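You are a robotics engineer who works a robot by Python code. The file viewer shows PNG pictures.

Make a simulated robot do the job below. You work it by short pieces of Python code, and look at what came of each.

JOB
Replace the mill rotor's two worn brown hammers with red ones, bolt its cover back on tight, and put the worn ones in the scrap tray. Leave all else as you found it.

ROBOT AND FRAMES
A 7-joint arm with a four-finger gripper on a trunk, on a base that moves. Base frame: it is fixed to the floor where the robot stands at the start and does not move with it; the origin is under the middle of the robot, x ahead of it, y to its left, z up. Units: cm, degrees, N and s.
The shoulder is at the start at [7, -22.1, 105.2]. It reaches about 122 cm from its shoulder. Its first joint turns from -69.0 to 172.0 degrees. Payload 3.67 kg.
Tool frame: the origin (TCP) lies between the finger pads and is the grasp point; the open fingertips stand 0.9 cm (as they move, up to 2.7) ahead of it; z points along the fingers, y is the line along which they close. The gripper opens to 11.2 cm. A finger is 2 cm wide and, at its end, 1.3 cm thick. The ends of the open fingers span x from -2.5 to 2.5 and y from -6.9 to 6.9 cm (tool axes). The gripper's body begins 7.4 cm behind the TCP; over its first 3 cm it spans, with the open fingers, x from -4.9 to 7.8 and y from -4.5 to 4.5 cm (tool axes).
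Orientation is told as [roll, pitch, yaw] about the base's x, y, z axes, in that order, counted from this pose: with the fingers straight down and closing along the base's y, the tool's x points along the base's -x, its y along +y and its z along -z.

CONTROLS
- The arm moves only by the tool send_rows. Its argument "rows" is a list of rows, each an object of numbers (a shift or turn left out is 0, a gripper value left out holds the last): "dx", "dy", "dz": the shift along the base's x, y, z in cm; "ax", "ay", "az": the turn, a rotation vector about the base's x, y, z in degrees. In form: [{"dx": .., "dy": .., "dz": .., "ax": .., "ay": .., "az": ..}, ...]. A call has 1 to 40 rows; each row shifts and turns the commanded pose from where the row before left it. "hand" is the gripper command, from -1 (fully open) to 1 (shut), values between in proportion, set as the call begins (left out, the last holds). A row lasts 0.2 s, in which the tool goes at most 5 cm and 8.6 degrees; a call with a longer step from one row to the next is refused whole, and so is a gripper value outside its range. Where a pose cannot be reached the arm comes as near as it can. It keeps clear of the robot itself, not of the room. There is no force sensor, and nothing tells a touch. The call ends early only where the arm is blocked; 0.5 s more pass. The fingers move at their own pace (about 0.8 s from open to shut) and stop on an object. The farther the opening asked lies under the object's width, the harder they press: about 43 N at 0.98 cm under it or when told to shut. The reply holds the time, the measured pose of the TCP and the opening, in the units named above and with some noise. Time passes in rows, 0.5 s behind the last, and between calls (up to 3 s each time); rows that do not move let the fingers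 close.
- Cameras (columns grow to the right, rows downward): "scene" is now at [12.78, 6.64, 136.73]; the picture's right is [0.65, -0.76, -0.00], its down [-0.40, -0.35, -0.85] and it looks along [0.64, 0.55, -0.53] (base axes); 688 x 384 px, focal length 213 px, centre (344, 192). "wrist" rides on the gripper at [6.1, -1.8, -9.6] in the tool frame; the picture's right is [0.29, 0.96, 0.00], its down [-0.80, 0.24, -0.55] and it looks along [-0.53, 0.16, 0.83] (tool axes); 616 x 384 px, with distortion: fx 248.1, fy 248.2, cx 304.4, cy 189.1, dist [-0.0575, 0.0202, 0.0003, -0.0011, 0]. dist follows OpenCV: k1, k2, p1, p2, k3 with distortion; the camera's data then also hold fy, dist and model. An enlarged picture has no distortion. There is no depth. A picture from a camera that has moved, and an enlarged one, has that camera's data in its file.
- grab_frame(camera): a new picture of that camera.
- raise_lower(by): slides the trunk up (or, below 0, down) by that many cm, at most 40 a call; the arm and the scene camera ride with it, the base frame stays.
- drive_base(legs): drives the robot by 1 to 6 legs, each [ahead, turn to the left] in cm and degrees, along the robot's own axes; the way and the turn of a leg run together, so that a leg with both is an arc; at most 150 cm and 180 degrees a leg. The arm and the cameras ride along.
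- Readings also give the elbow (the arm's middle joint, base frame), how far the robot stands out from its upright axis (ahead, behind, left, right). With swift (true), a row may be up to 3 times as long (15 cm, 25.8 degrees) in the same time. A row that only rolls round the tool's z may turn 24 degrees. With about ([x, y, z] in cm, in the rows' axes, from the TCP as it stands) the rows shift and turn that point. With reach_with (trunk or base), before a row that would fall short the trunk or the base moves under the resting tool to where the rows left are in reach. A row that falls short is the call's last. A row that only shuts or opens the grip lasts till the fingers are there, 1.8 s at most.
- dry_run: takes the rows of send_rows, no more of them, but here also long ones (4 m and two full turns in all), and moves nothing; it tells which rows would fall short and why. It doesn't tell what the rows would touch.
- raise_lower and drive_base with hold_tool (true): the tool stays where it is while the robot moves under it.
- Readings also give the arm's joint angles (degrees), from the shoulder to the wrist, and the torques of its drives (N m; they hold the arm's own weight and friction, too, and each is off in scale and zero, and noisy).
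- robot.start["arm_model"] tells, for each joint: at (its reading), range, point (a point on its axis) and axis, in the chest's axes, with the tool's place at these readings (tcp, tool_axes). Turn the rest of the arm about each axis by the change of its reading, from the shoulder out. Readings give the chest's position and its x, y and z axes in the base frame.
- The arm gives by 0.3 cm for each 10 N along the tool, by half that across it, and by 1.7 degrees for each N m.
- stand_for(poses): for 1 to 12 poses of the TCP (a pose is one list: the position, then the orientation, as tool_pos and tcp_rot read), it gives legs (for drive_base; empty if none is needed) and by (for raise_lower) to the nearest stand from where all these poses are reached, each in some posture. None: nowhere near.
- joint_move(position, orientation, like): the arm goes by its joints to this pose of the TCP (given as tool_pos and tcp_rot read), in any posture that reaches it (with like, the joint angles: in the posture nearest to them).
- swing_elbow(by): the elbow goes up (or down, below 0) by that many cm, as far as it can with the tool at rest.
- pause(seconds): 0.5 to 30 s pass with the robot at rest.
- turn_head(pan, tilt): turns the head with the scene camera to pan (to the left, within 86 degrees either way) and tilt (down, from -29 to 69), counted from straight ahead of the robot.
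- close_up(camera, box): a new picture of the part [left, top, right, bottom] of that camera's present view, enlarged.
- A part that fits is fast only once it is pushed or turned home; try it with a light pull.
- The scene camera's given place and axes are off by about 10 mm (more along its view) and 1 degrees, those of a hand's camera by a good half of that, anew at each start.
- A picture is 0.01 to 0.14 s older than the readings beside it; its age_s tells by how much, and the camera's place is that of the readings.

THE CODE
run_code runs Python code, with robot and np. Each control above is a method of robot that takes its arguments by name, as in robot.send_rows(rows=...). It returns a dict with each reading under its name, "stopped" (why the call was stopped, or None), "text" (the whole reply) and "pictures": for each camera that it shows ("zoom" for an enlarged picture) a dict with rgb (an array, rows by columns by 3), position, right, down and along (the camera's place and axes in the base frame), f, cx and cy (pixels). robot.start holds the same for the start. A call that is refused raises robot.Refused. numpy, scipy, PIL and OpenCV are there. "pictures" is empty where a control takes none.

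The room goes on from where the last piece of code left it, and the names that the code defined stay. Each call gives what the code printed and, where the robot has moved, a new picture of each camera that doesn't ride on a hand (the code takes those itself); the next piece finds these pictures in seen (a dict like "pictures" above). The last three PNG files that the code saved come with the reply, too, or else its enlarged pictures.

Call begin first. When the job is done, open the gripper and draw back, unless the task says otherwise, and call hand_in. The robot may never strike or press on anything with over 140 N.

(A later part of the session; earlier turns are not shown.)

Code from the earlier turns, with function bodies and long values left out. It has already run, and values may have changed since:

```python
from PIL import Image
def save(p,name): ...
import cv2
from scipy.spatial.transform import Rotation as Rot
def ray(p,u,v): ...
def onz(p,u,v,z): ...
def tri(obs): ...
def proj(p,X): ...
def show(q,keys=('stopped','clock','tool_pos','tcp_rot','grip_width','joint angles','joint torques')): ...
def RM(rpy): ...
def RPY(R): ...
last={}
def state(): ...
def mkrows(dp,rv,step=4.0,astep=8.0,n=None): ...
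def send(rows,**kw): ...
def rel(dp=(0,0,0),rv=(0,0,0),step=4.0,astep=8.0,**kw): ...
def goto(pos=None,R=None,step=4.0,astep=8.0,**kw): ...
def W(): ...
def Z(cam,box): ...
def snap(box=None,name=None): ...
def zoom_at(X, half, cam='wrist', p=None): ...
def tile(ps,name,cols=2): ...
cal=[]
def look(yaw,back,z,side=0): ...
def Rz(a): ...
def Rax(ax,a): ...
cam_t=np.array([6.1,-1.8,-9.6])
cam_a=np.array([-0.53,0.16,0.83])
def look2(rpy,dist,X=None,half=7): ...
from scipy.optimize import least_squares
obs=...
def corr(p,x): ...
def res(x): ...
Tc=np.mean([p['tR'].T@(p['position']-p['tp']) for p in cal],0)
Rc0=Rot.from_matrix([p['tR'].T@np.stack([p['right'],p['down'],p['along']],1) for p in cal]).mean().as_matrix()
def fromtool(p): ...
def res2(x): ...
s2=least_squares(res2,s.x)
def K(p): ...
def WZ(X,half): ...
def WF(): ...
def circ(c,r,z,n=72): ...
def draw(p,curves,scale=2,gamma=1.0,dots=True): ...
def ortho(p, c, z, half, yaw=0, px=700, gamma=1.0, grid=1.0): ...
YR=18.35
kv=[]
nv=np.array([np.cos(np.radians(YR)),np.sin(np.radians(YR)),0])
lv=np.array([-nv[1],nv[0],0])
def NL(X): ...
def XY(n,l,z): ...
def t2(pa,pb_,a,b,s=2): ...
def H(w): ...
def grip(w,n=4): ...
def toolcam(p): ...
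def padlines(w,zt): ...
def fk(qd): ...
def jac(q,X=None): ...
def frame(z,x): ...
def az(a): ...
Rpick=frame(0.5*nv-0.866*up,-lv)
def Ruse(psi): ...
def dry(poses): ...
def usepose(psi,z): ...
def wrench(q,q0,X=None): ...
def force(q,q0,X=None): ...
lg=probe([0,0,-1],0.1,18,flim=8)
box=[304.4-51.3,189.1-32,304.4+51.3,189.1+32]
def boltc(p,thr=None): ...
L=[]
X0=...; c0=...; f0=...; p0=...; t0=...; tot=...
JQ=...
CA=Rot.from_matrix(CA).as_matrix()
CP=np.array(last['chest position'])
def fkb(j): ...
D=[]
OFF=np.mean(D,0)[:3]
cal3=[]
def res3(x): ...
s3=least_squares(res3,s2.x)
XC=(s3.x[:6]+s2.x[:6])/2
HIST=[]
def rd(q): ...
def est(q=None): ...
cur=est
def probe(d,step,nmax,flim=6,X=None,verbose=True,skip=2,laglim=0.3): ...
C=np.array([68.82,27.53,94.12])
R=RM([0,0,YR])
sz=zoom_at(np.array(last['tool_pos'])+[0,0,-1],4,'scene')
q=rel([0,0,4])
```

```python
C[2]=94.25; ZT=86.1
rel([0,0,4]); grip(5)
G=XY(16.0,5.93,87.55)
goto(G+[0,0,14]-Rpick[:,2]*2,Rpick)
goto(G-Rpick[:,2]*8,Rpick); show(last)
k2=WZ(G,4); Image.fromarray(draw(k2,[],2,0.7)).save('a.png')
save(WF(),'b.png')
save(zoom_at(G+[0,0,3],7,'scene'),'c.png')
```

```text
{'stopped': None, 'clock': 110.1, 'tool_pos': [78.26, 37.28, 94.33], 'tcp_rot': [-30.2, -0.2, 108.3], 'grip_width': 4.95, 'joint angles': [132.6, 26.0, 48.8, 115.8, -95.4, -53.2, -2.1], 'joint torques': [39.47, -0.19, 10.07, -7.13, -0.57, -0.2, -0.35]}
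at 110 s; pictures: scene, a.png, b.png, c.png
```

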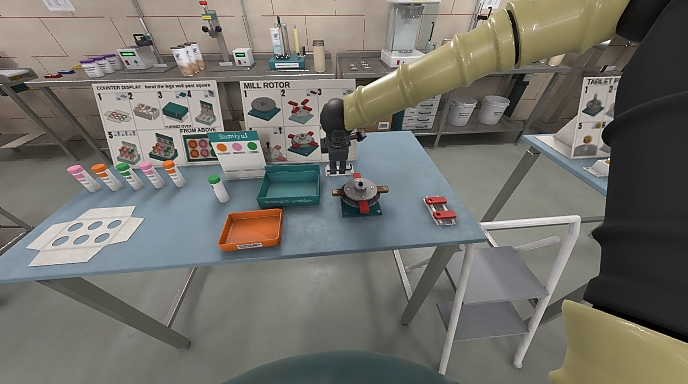

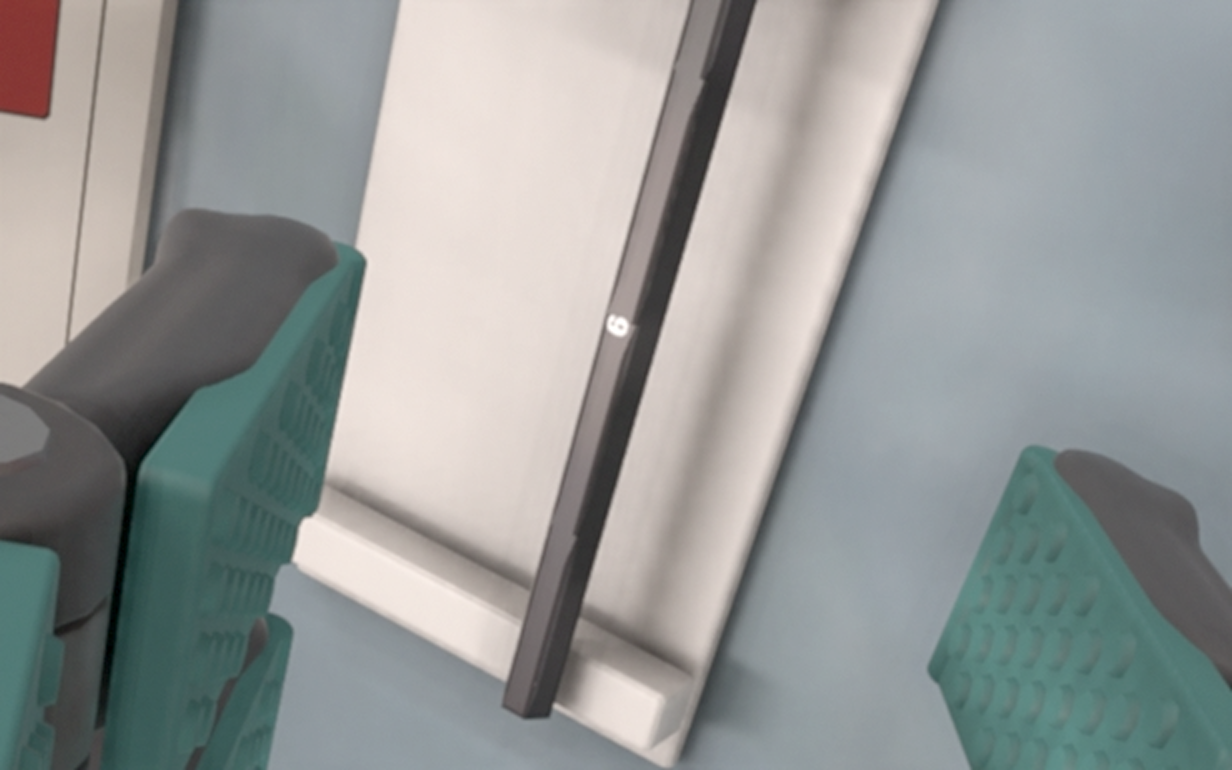

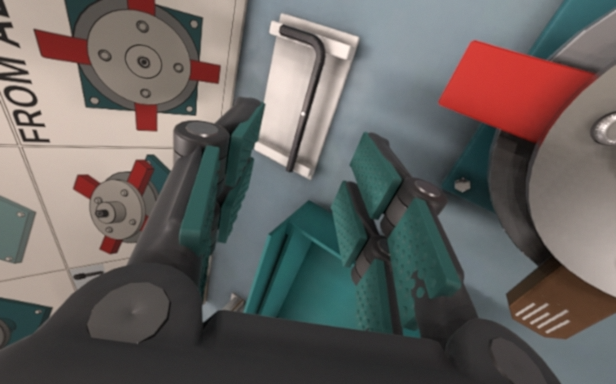

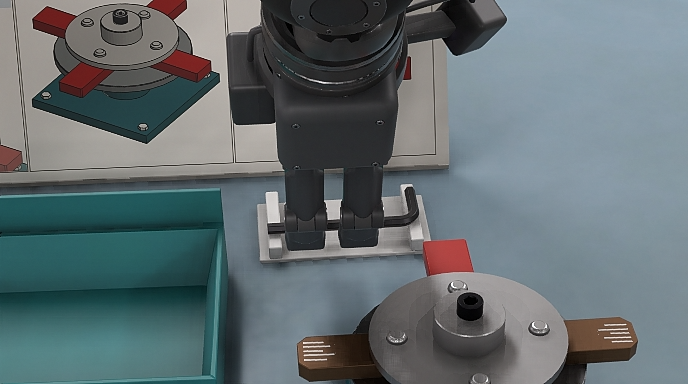

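```python
def h2(a,s=2): return ((a[0]+.5)/s-.5,(a[1]+.5)/s-.5)
kv=[K(p) for p in kv]
for n,(a,b,c) in dict(six=((612,357),(605,388),(618,325)),le1=((1101,446),(1095,482),(524,716)),le2=((1091,483),(1088,511),(503,707)),r4=((1108,302),(1137,328),(648,747)),p2=((1137,312),(1180,290),(672,768))).items():
    X,e=tri([(kv[0],*h2(a)),(kv[1],*h2(b)),(k2,*h2(c))]); print(n,NL(X),e,NL(tri([(kv[0],*h2(a)),(k2,*h2(c))])[0]))
def keymodel(P,u,v,L=9.25,Ls=3.3):
    # P: crossing of the two axes; u: along the long arm; v: along the short arm
    w=np.cross(u,v);cs=[];r=0.346
    for k in range(6):
        a=np.radians(60*k);c,s_=r*np.cos(a),r*np.sin(a)
        cs.append(np.array([P+u*1.2+v*c+w*s_,P+u*L+v*c+w*s_]));cs.append(np.array([P+v*1.2+u*c+w*s_,P+v*Ls+u*c+w*s_]))
    a=np.radians(np.arange(7)*60)[:,None]
    cs.append(P+v*Ls+r*np.cos(a)*u+r*np.sin(a)*w);cs.append(P+u*L+r*np.cos(a)*v+r*np.sin(a)*w)
    return cs
```

```text
six [16.116  5.23  87.589] [0.007, 0.036, 0.042] [16.106  5.212 87.703]
le1 [15.883  9.937 87.636] [0.017, 0.058, 0.064] [15.873  9.878 87.796]
le2 [16.232  9.991 87.578] [0.029, 0.039, 0.048] [16.22   9.931 87.709]
r4 [14.529  9.908 86.971] [0.016, 0.038, 0.052] [14.526  9.84  87.121]
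p2 [14.507 10.549 86.026] [0.002, 0.03, 0.03] [14.507 10.524 86.105]
at 110 s; pictures: none, as the robot has not moved
```

```python
G=XY(16.1,5.93,87.5); KP=XY(16.1,0.73,87.5)
grip(1.3)
goto(G-Rpick[:,2]*4.5,Rpick); goto(G-Rpick[:,2]*3.1,Rpick,step=1); show(last); print(est()[0],est()[1].T@(G-est()[0]))
def WB(box):
    p=Z('wrist',box); p['tp'],p['tR']=cur(); return K(p)
k3=WB([215,20,415,145]); Image.fromarray(draw(k3,keymodel(KP,lv,nv),2,0.7,False)).save('a.png')
Image.fromarray(draw(toolcam(k3),padlines(1.3,2.6),2,0.7,False)).save('b.png')
save(zoom_at(G+[0,0,3],5,'scene'),'c.png')
```

```text
{'stopped': None, 'clock': 112.6, 'tool_pos': [80.74, 37.76, 90.18], 'tcp_rot': [-29.9, -0.2, 108.1], 'grip_width': 1.29, 'joint angles': [128.7, 24.9, 47.4, 112.9, -98.3, -51.3, -1.7], 'joint torques': [42.65, 0.42, 11.21, -6.03, -0.52, -0.09, -0.38]}
[80.686 37.758 90.213] [ 0.044 -0.053  3.158]
at 113 s; pictures: scene, a.png, b.png, c.png
```

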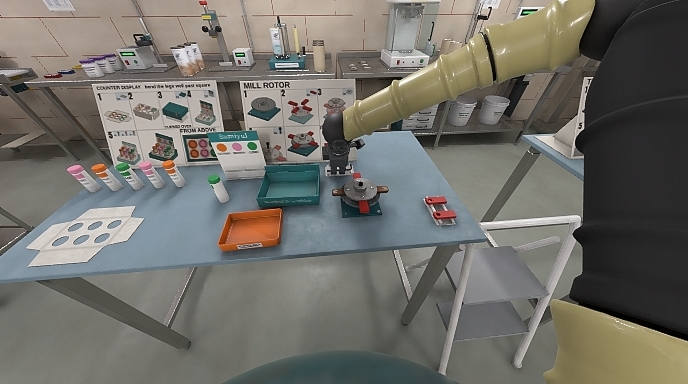

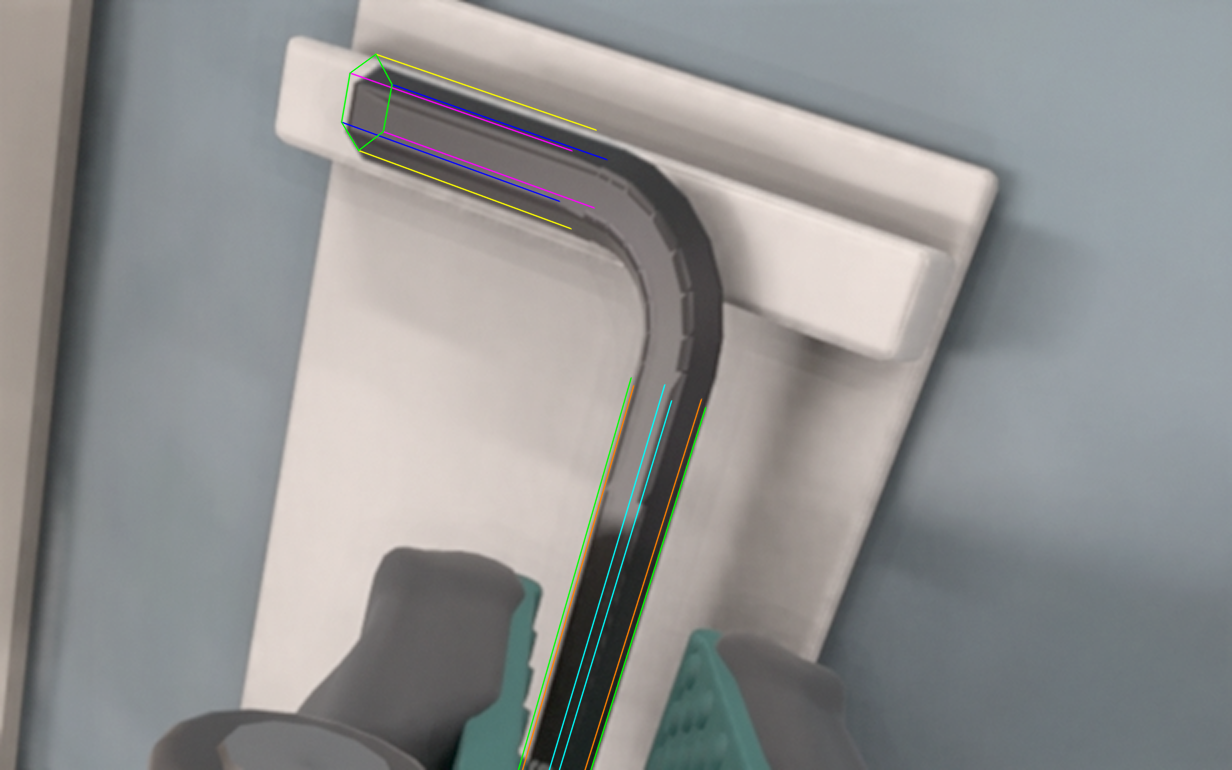

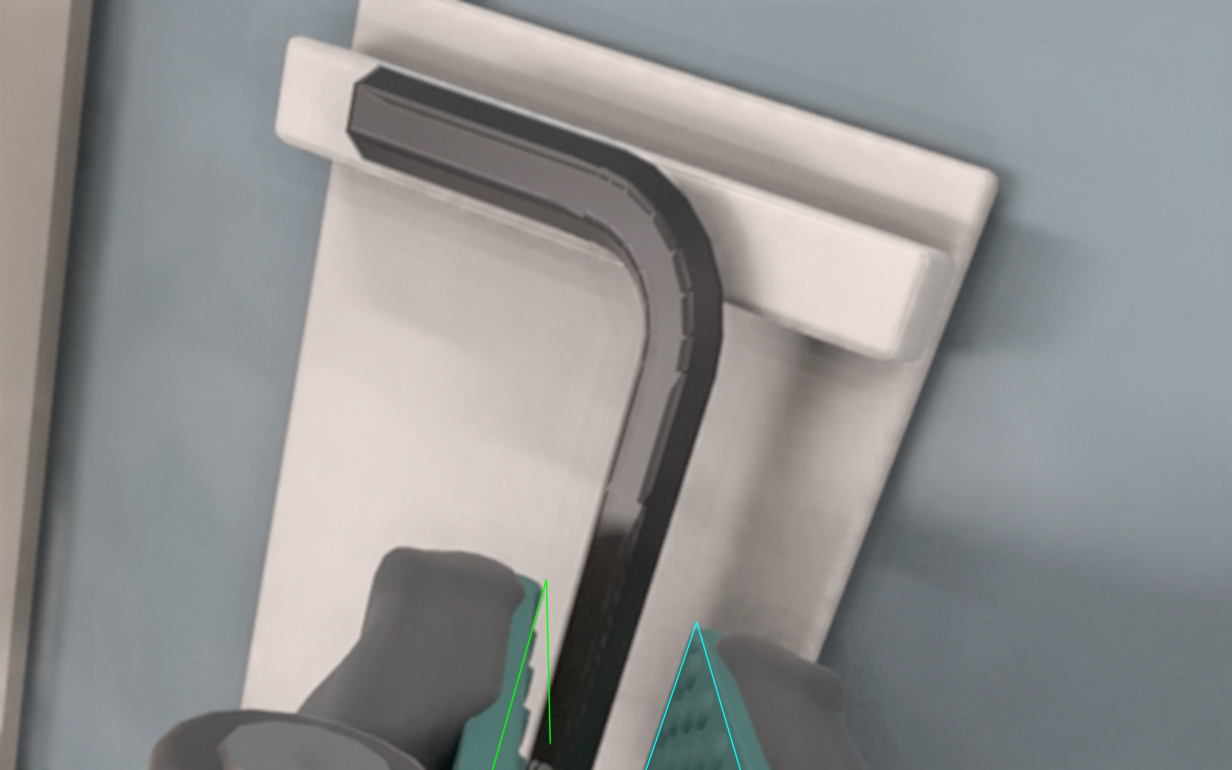

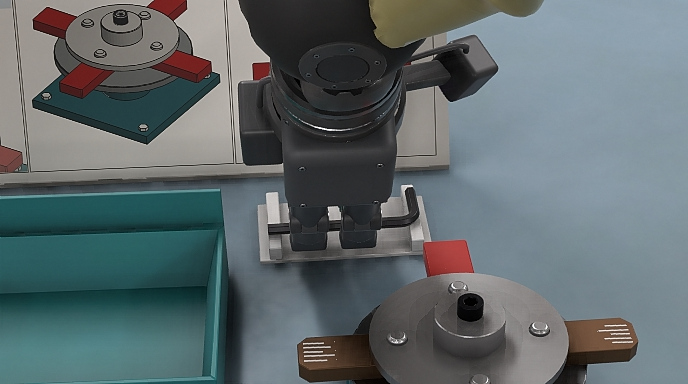

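```python
rel(Rpick[:,2]*0.6+Rpick[:,1]*(-0.04)); grip(0.95)
lg=probe(Rpick[:,2],0.1,9,flim=5,laglim=0.18)
p,R=est(); print(R.T@(G-p))
k3=WB([215,20,415,145]); Image.fromarray(draw(k3,keymodel(KP,lv,nv),2,0.7,False)).save('a.png')
```

```text
0 [81.05 37.84 89.64] [81.11, 37.93, 89.72] [-29.8, -0.3, 108.2] lag 0.00 F [0. 0. 0.]
1 [81.22 37.91 89.63] [81.23, 37.79, 89.65] [-29.8, -0.3, 108.2] lag 0.00 F [0. 0. 0.]
2 [81.26 37.83 89.56] [81.22, 37.77, 89.63] [-29.8, -0.3, 108.2] lag 0.03 F [-0.2 -2.7 -0. ]
3 [81.35 37.93 89.4 ] [81.43, 37.91, 89.46] [-29.7, -0.3, 108.2] lag -0.07 F [-0.4 -0.8  0.8]
4 [81.39 37.87 89.4 ] [81.43, 37.99, 89.33] [-29.7, -0.3, 108.2] lag 0.02 F [-0.6 -2.   0.8]
5 [81.57 37.92 89.47] [81.53, 37.88, 89.24] [-29.7, -0.3, 108.2] lag 0.09 F [-0.1 -1.4  1.1]
6 [81.52 37.99 89.45] [81.52, 37.9, 89.23] [-29.8, -0.2, 108.2] lag 0.19 F [ 0.3  0.7 -3.2]
[0.002 0.322 2.064]
at 117 s; pictures: scene, a.png
```

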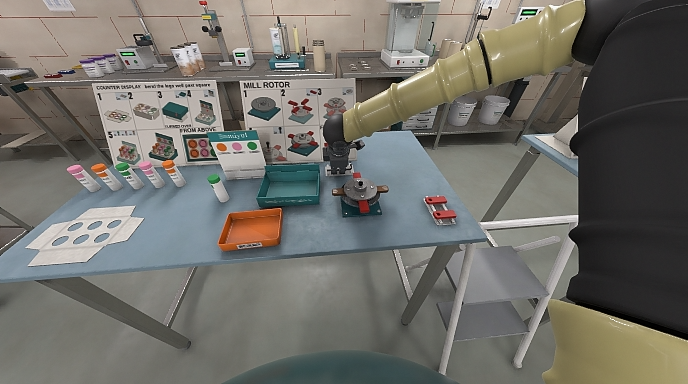

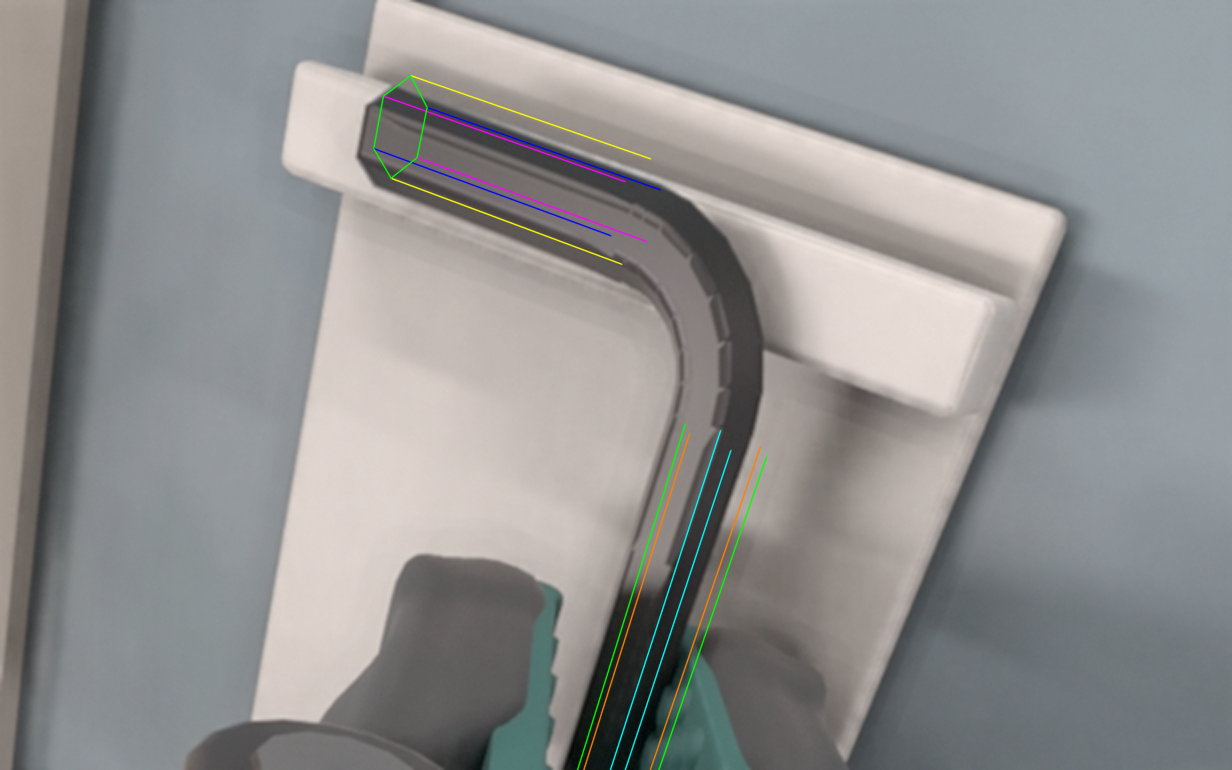

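```python
q=grip(0.7,2); show(q); print(est()[0])
q=grip(0,4); show(q); print(est()[0]); pickpose=est()
k4=WB([215,20,415,145]); Image.fromarray(draw(k4,keymodel(KP,lv,nv),2,0.7,False)).save('a.png')
q=rel([0,0,1.5],step=0.5); q=rel([0,0,6],step=2); show(q)
k5=WB([215,20,415,145]); 
KPt=np.array([5.2,0,2.0]); ut=np.array([-1.,0,0]); vt=np.array([0,-0.866,0.5])
Image.fromarray(draw(toolcam(k5),keymodel(KPt,ut,vt),2,0.7,False)).save('b.png')
```

```text
{'stopped': None, 'clock': 118.2, 'tool_pos': [81.42, 37.98, 89.1], 'tcp_rot': [-30.0, 0.0, 108.1], 'grip_width': 0.64, 'joint angles': [127.7, 24.5, 47.2, 112.0, -99.2, -51.0, -1.5], 'joint torques': [39.89, 0.66, 9.89, -6.31, -0.43, -0.39, -0.42]}
[81.414 38.046 89.303]
{'stopped': None, 'clock': 119.4, 'tool_pos': [81.45, 37.93, 89.1], 'tcp_rot': [-30.0, 0.0, 108.1], 'grip_width': 0.64, 'joint angles': [127.7, 24.5, 47.2, 112.0, -99.2, -51.0, -1.5], 'joint torques': [40.96, -0.41, 9.56, -5.45, -0.55, -0.16, -0.26]}
[81.417 38.036 89.287]
{'stopped': None, 'clock': 121.5, 'tool_pos': [81.62, 37.93, 96.72], 'tcp_rot': [-29.9, 0.0, 108.0], 'grip_width': 0.64, 'joint angles': [132.1, 26.1, 50.3, 110.7, -91.4, -54.5, -8.4], 'joint torques': [40.72, -0.82, 10.48, -6.77, -0.62, 0.05, -0.31]}
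at 121 s; pictures: scene, a.png, b.png
```

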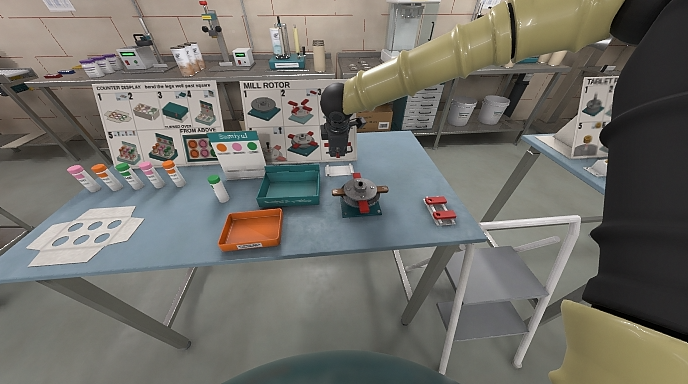

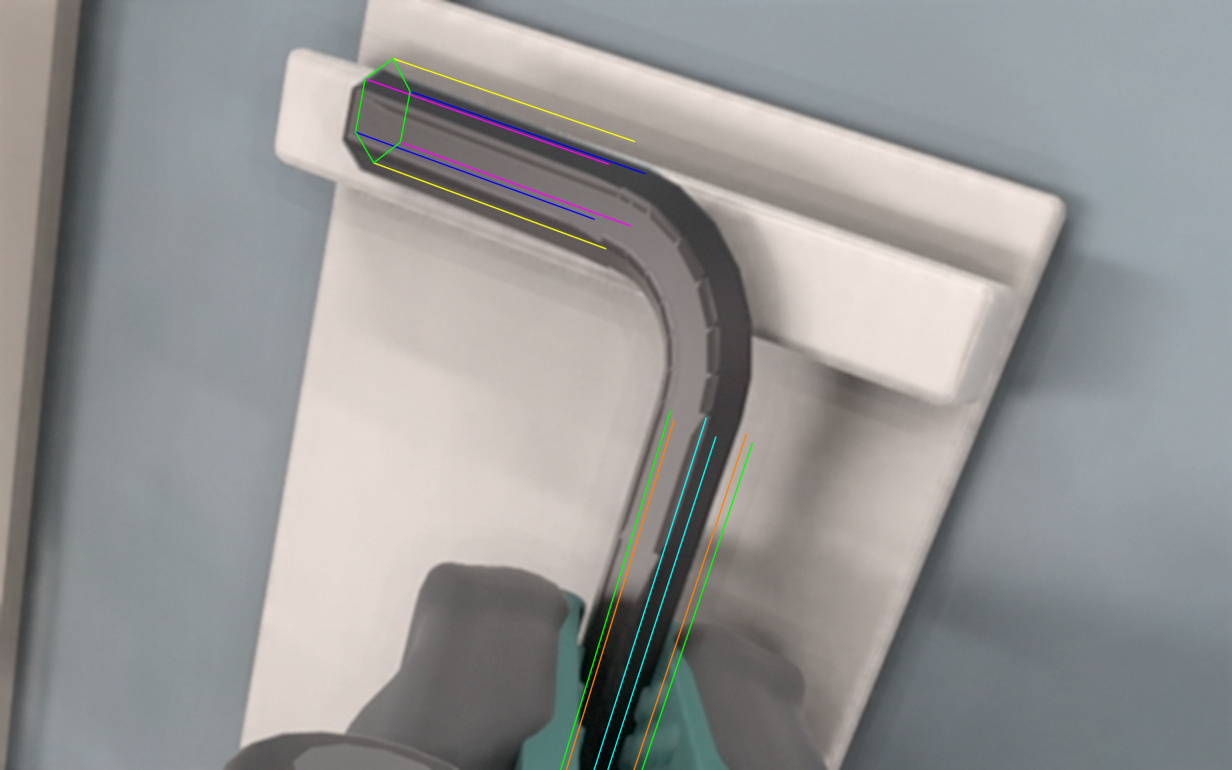

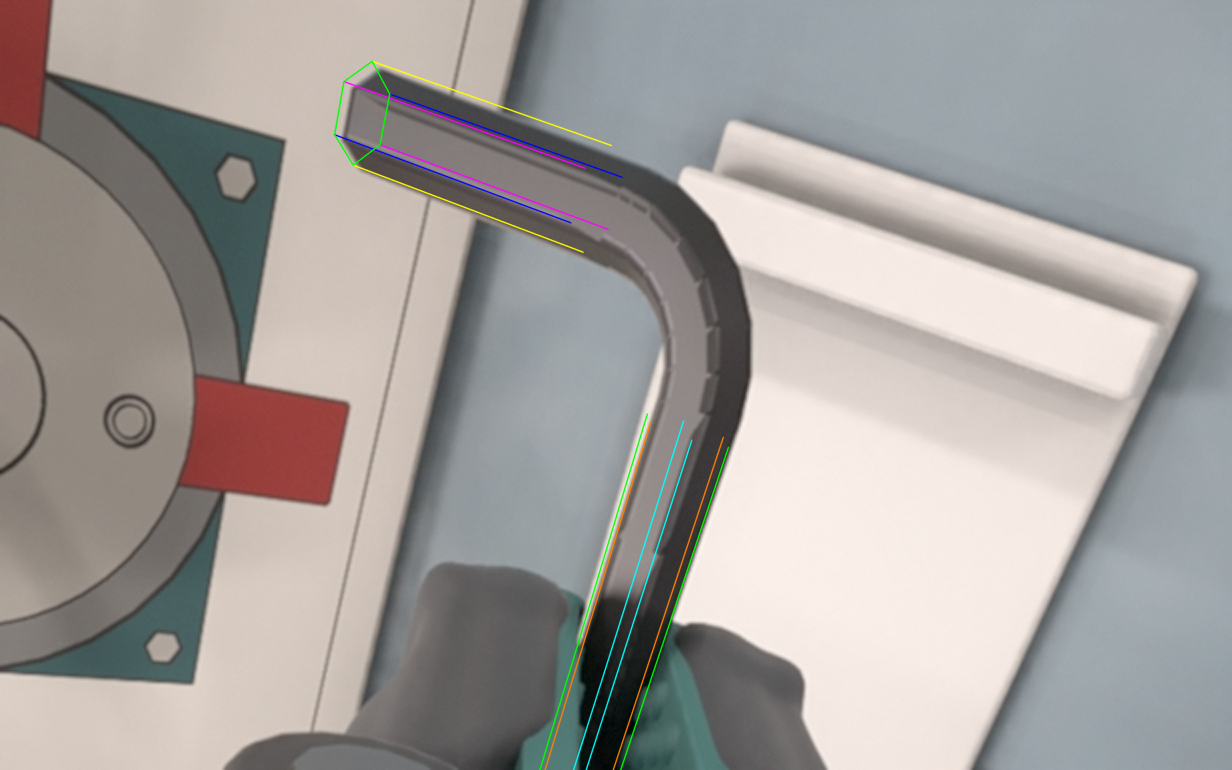

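```python
KPt=np.array([5.17,0.1,2.0]); tipT=KPt+vt*3.3
q=rel([0,0,8]); 
q=goto(*usepose(114.3,104),astep=6); show(q)
q=goto(*usepose(114.3,96.2),step=2); q=goto(*usepose(114.3,95.2),step=1); show(q)
p,R=est(); print(p+R@tipT)
def keyw():
    p,R=est(); return keymodel(p+R@KPt,R@ut,R@vt)
k6=WB([150,0,350,125]); Image.fromarray(draw(k6,keyw()+[circ(C,0.65,C[2]),circ(C,1.8,C[2]-0.8)],2,0.7,True)).save('a.png')
s6=zoom_at(C+[0,0,1],3,'scene'); Image.fromarray(draw(s6,[],2,0.7)).save('b.png')
```

```text
{'stopped': None, 'clock': 126.8, 'tool_pos': [74.08, 27.94, 108.13], 'tcp_rot': [60.4, 0.0, 24.1], 'grip_width': 0.64, 'joint angles': [124.0, 56.4, 62.5, 108.6, -17.4, -52.4, 19.7], 'joint torques': [35.66, -8.91, 14.11, -4.74, 0.77, 0.57, -0.26]}
{'stopped': None, 'clock': 128.7, 'tool_pos': [74.29, 28.0, 99.41], 'tcp_rot': [59.8, -0.1, 24.1], 'grip_width': 0.64, 'joint angles': [118.3, 56.8, 60.2, 110.3, -19.3, -48.1, 14.3], 'joint torques': [37.1, -7.39, 14.83, -3.5, 0.66, 0.25, -0.16]}
[68.794 27.513 95.183]
at 129 s; pictures: scene, a.png, b.png
```

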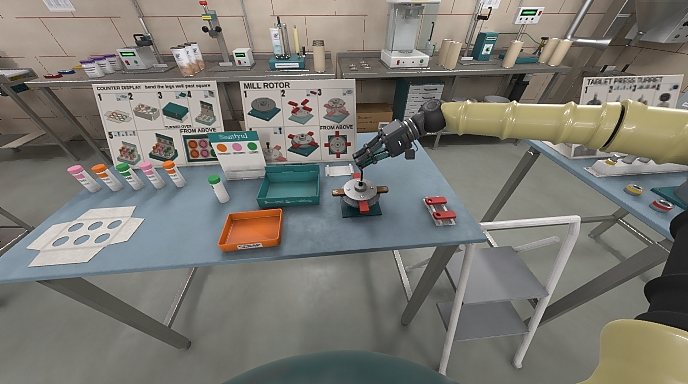

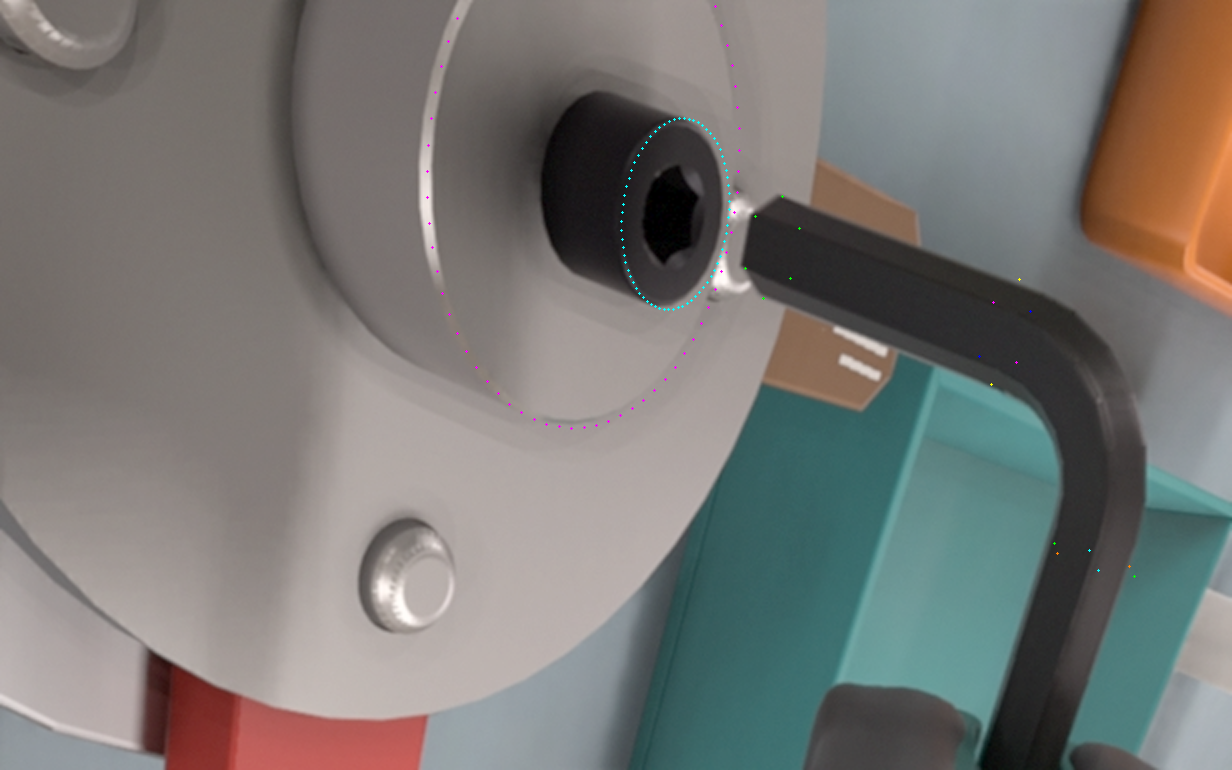

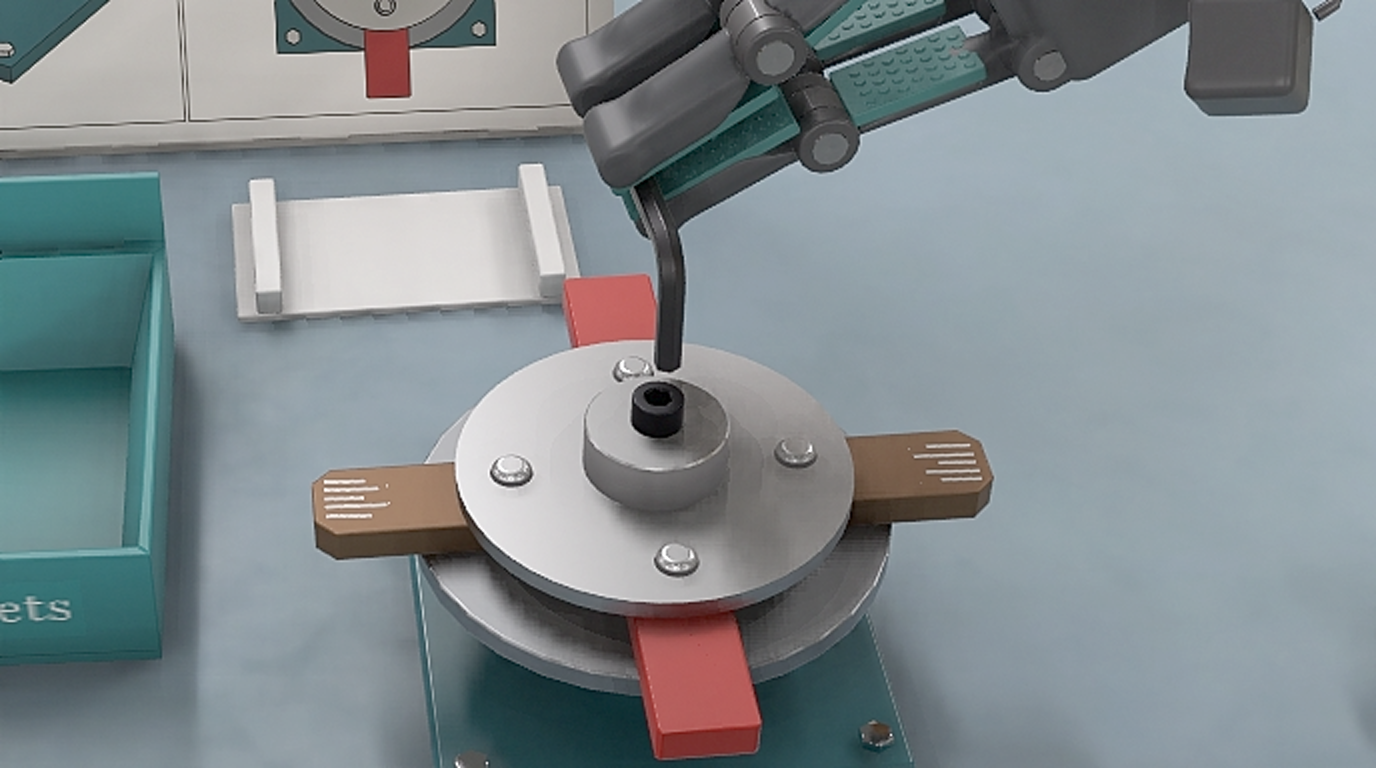

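```python
rel(az(114.3)*0.2+[0,0,-0.45]); rd(robot.pause(seconds=0.5))
SB=[357.5-32,181-20,357.5+32,181+15.7]
def SZ(): return Z('scene',SB)
def crop(p,c,h,scale,gamma=0.6,curves=[],dots=False):
    # enlarged crop around pixel c, with its own camera data
    o=dict(p); x0,y0=int(c[0]-h*1.3),int(c[1]-h)
    M=np.array([[scale,0,(0.5-x0)*scale-0.5],[0,scale,(0.5-y0)*scale-0.5]],float)
    o['rgb']=cv2.warpAffine(p['rgb'],M,(int(2.6*h*scale),int(2*h*scale)),flags=cv2.INTER_CUBIC)
    o['f']=p['f']*scale;o['cx']=p['cx']*scale+M[0,2];o['cy']=p['cy']*scale+M[1,2]; return o
s7=SZ(); sc=crop(s7,(344,205),45,8); Image.fromarray(draw(sc,[],1,0.55)).save('b.png')
k7=WB([205,10,308,74]); Image.fromarray(draw(k7,keyw()+[circ(C,0.65,C[2]),circ(C,1.8,C[2]-0.8)],2,0.55,True)).save('a.png')
p,R=est(); print(p+R@tipT,last['tcp_rot'])
print(proj(sc,[C,C+[0,0,3],p+R@tipT,p+R@KPt]))
```

```text
[68.798 27.73  94.757] [59.8, -0.1, 24.2]
[[ 941.394  750.767]
 [ 994.244   64.505]
 [ 891.683  633.046]
 [ 945.154 -131.543]]
at 130 s; pictures: scene, b.png, a.png
```

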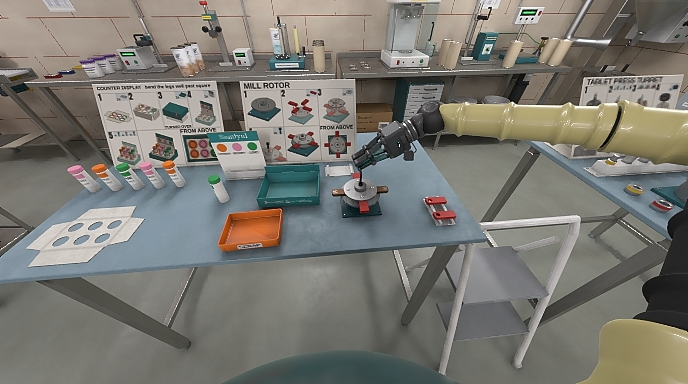

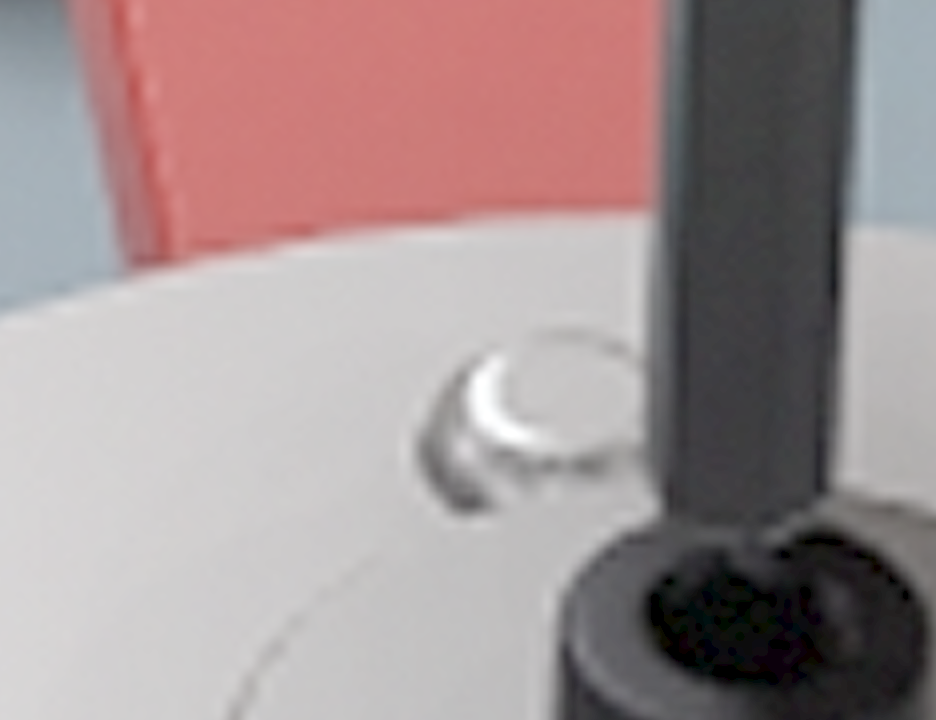

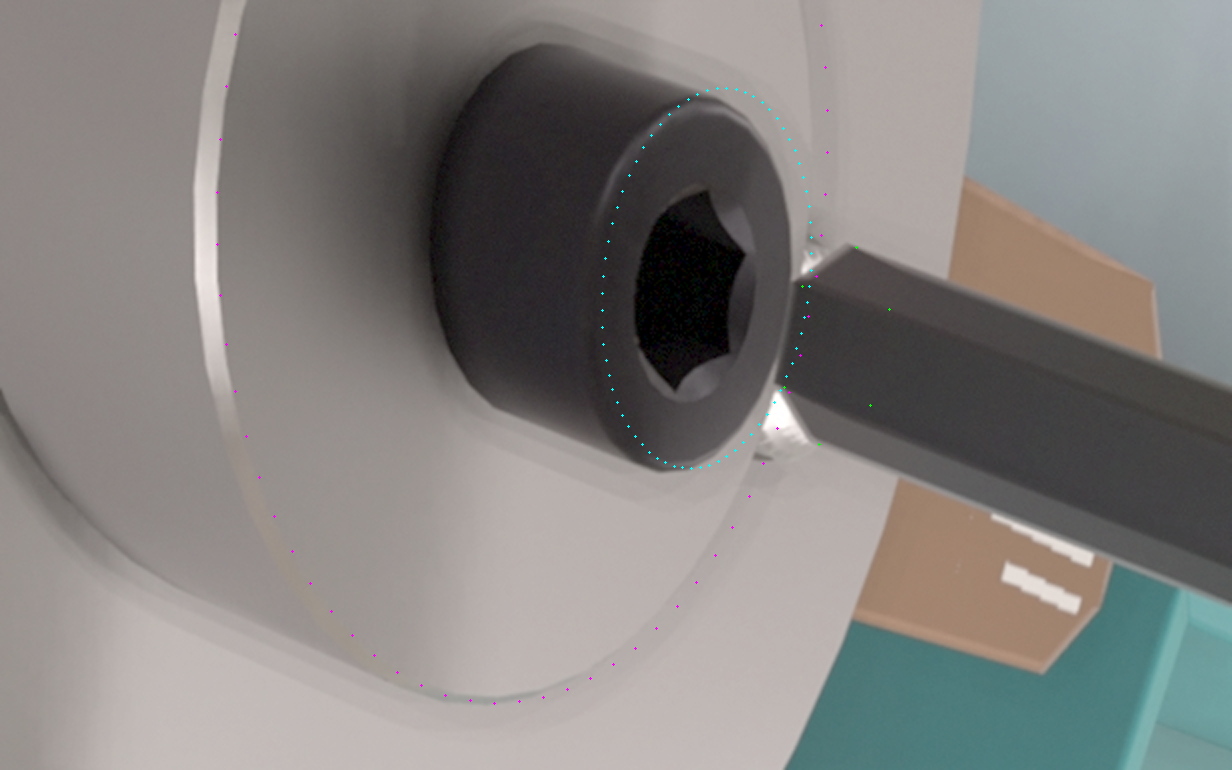

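```python
rel(az(114.3)*-0.04+[0,0,-0.1])
def tip(): 
    p,R=est(); return p+R@tipT
lg=probe([0,0,-1],0.1,12,flim=6,X=tipT,laglim=0.25)
print(tip())
def keypics():
    s7=SZ(); sc=crop(s7,(378,225),45,8); Image.fromarray(draw(sc,[],1,0.55)).save('b.png')
    k7=WB([205,10,308,74]); Image.fromarray(draw(k7,keyw()+[circ(C,0.65,C[2])],2,0.55,True)).save('a.png')
keypics()
```

```text
0 [74.18 28.22 98.66] [74.33, 28.19, 98.7] [59.8, -0.1, 24.2] lag 0.00 F [0. 0. 0.]
1 [74.2  28.24 98.56] [74.18, 28.28, 98.55] [59.8, -0.1, 24.2] lag 0.00 F [0. 0. 0.]
2 [74.18 28.35 98.48] [74.26, 28.39, 98.53] [59.8, -0.1, 24.2] lag 0.02 F [-1.7 -0.3  1.1]
3 [74.2  28.3  98.36] [74.26, 28.38, 98.53] [59.8, -0.1, 24.2] lag 0.00 F [-0.6  0.1  0.6]
4 [74.29 28.21 98.32] [74.3, 28.35, 98.49] [59.9, 0.0, 24.1] lag 0.06 F [-1.   0.5 -1.5]
5 [74.26 28.24 98.26] [74.27, 28.23, 98.36] [59.9, 0.3, 24.3] lag 0.10 F [ 0.8  0.9 -3.4]
6 [74.32 28.19 98.14] [74.35, 28.15, 98.2] [59.8, 0.1, 24.2] lag 0.08 F [ 0.   0.2 -0.4]
7 [74.33 28.18 98.11] [74.35, 28.16, 98.2] [59.8, 0.1, 24.2] lag 0.15 F [ 0.1  2.5 -0.6]
8 [74.26 28.14 97.93] [74.23, 28.11, 98.04] [60.0, 0.1, 24.1] lag 0.07 F [-0.1 -0.4  0.3]
9 [74.3  28.18 97.93] [74.23, 28.12, 98.01] [59.9, 0.2, 24.2] lag 0.17 F [ 0.7  2.8 -3.6]
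10 [74.35 28.15 97.97] [74.24, 28.12, 97.99] [59.9, 0.3, 24.1] lag 0.31 F [-0.6  2.  -3.6]
[68.893 27.641 93.774]
at 135 s; pictures: scene, b.png, a.png
```

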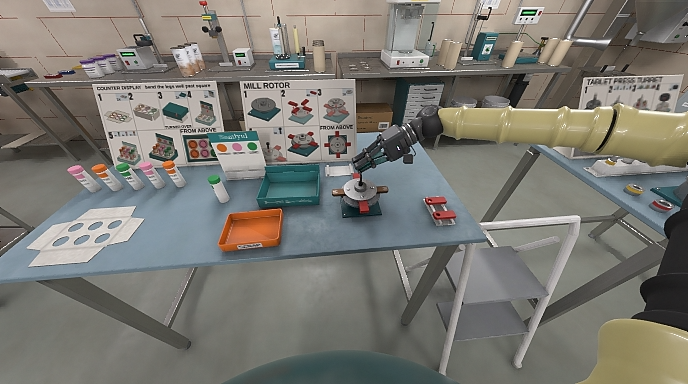

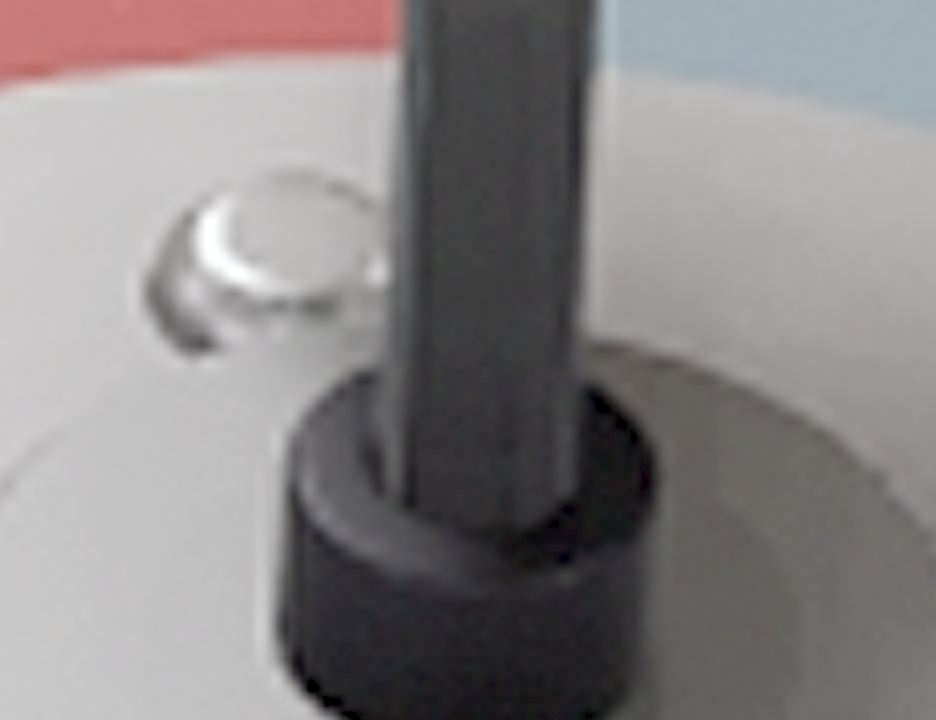

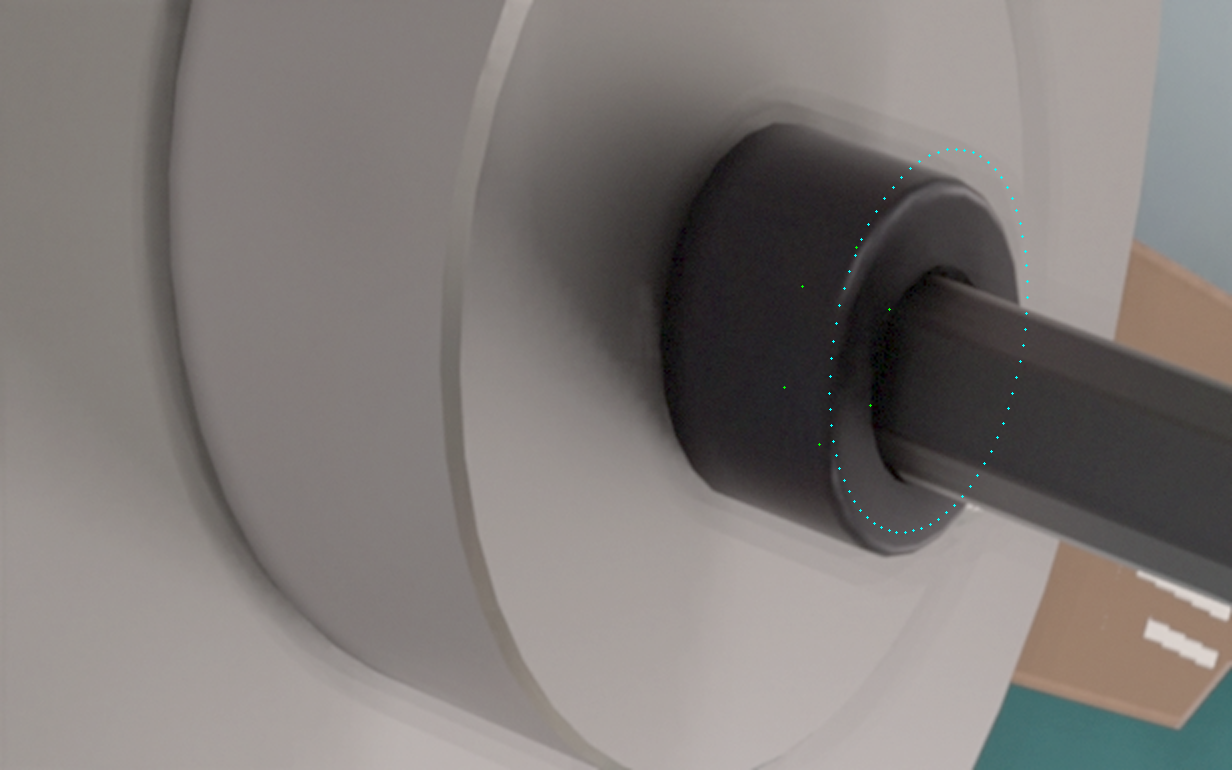

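```python
q=rel([0,0,-0.1]); print(tip()); 
def avgq(n=3):
    qs=[rd(robot.pause(seconds=0.5)) for i in range(n)]
    q=dict(qs[-1]); q['joint torques']=np.mean([k['joint torques'] for k in qs],0); return q
def psi_now():
    p,R=est(); x=R[:,0]; return np.degrees(np.arctan2(x[1],x[0]))-90
def turn(deg,step=3,dz=0):
    p,R=est(); n=int(np.ceil(abs(deg)/step))
    return send([dict(az=deg/n,dz=dz/n)]*n,about=[float(a) for a in R@tipT])
qa=avgq(); ps0=psi_now(); cmd=0
print(ps0,qa['joint torques'])
for i in range(6):
    turn(2); cmd+=2; q=avgq(2); w=wrench(q,qa,tip())
    print(cmd,'%.1f'%(psi_now()-ps0),tip().round(2),q['tcp_rot'],q['grip_width'],w.round(2),(q['joint torques']-qa['joint torques']).round(2))
    if abs(w[5])>2.5: break
keypics()
k8=WB([215,20,415,145]); Image.fromarray(draw(toolcam(k8),keymodel(KPt,ut,vt),2,0.7,False)).save('c.png')
```

```text
[68.82  27.717 93.697]
-245.82879807139398 [33.303 -7.253 12.013 -2.833  0.03   0.56  -0.507]
2 2.0 [68.88 27.66 93.66] [60.1, 0.5, 26.2] 0.64 [-2.42  0.22 -0.93  0.45 -0.38 -0.51] [-0.33 -0.11  0.08  0.96 -0.02  0.28 -0.11]
4 3.8 [68.83 27.7  93.62] [60.3, 0.4, 27.9] 0.64 [ 0.52 -1.11  1.18  0.27 -0.12  0.02] [ 0.81  0.72  0.74 -0.51  0.    0.02 -0.13]
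6 6.1 [68.75 27.71 93.72] [60.3, 0.5, 30.2] 0.64 [-1.06 -0.45  1.58 -0.15 -0.4  -0.36] [ 1.23  0.16  0.55  0.07  0.19  0.15 -0.08]
8 8.0 [68.83 27.68 93.74] [60.4, 0.6, 32.2] 0.64 [-0.93 -2.79  2.14 -0.04 -0.65 -0.99] [ 1.75  1.74  0.43 -0.81  0.02  0.4   0.01]
10 10.2 [68.85 27.69 93.72] [60.4, 0.5, 34.4] 0.64 [-2.12 -2.9   2.36 -0.28 -0.87 -1.11] [ 2.07  1.45  0.14 -0.26  0.1   0.28 -0.06]
12 11.8 [68.77 27.71 93.72] [60.6, 0.6, 36.0] 0.64 [-1.76 -1.93  1.97 -0.23 -0.92 -0.98] [ 1.93  1.05  0.31 -0.31 -0.03  0.45 -0.14]
at 146 s; pictures: scene, b.png, a.png, c.png
```

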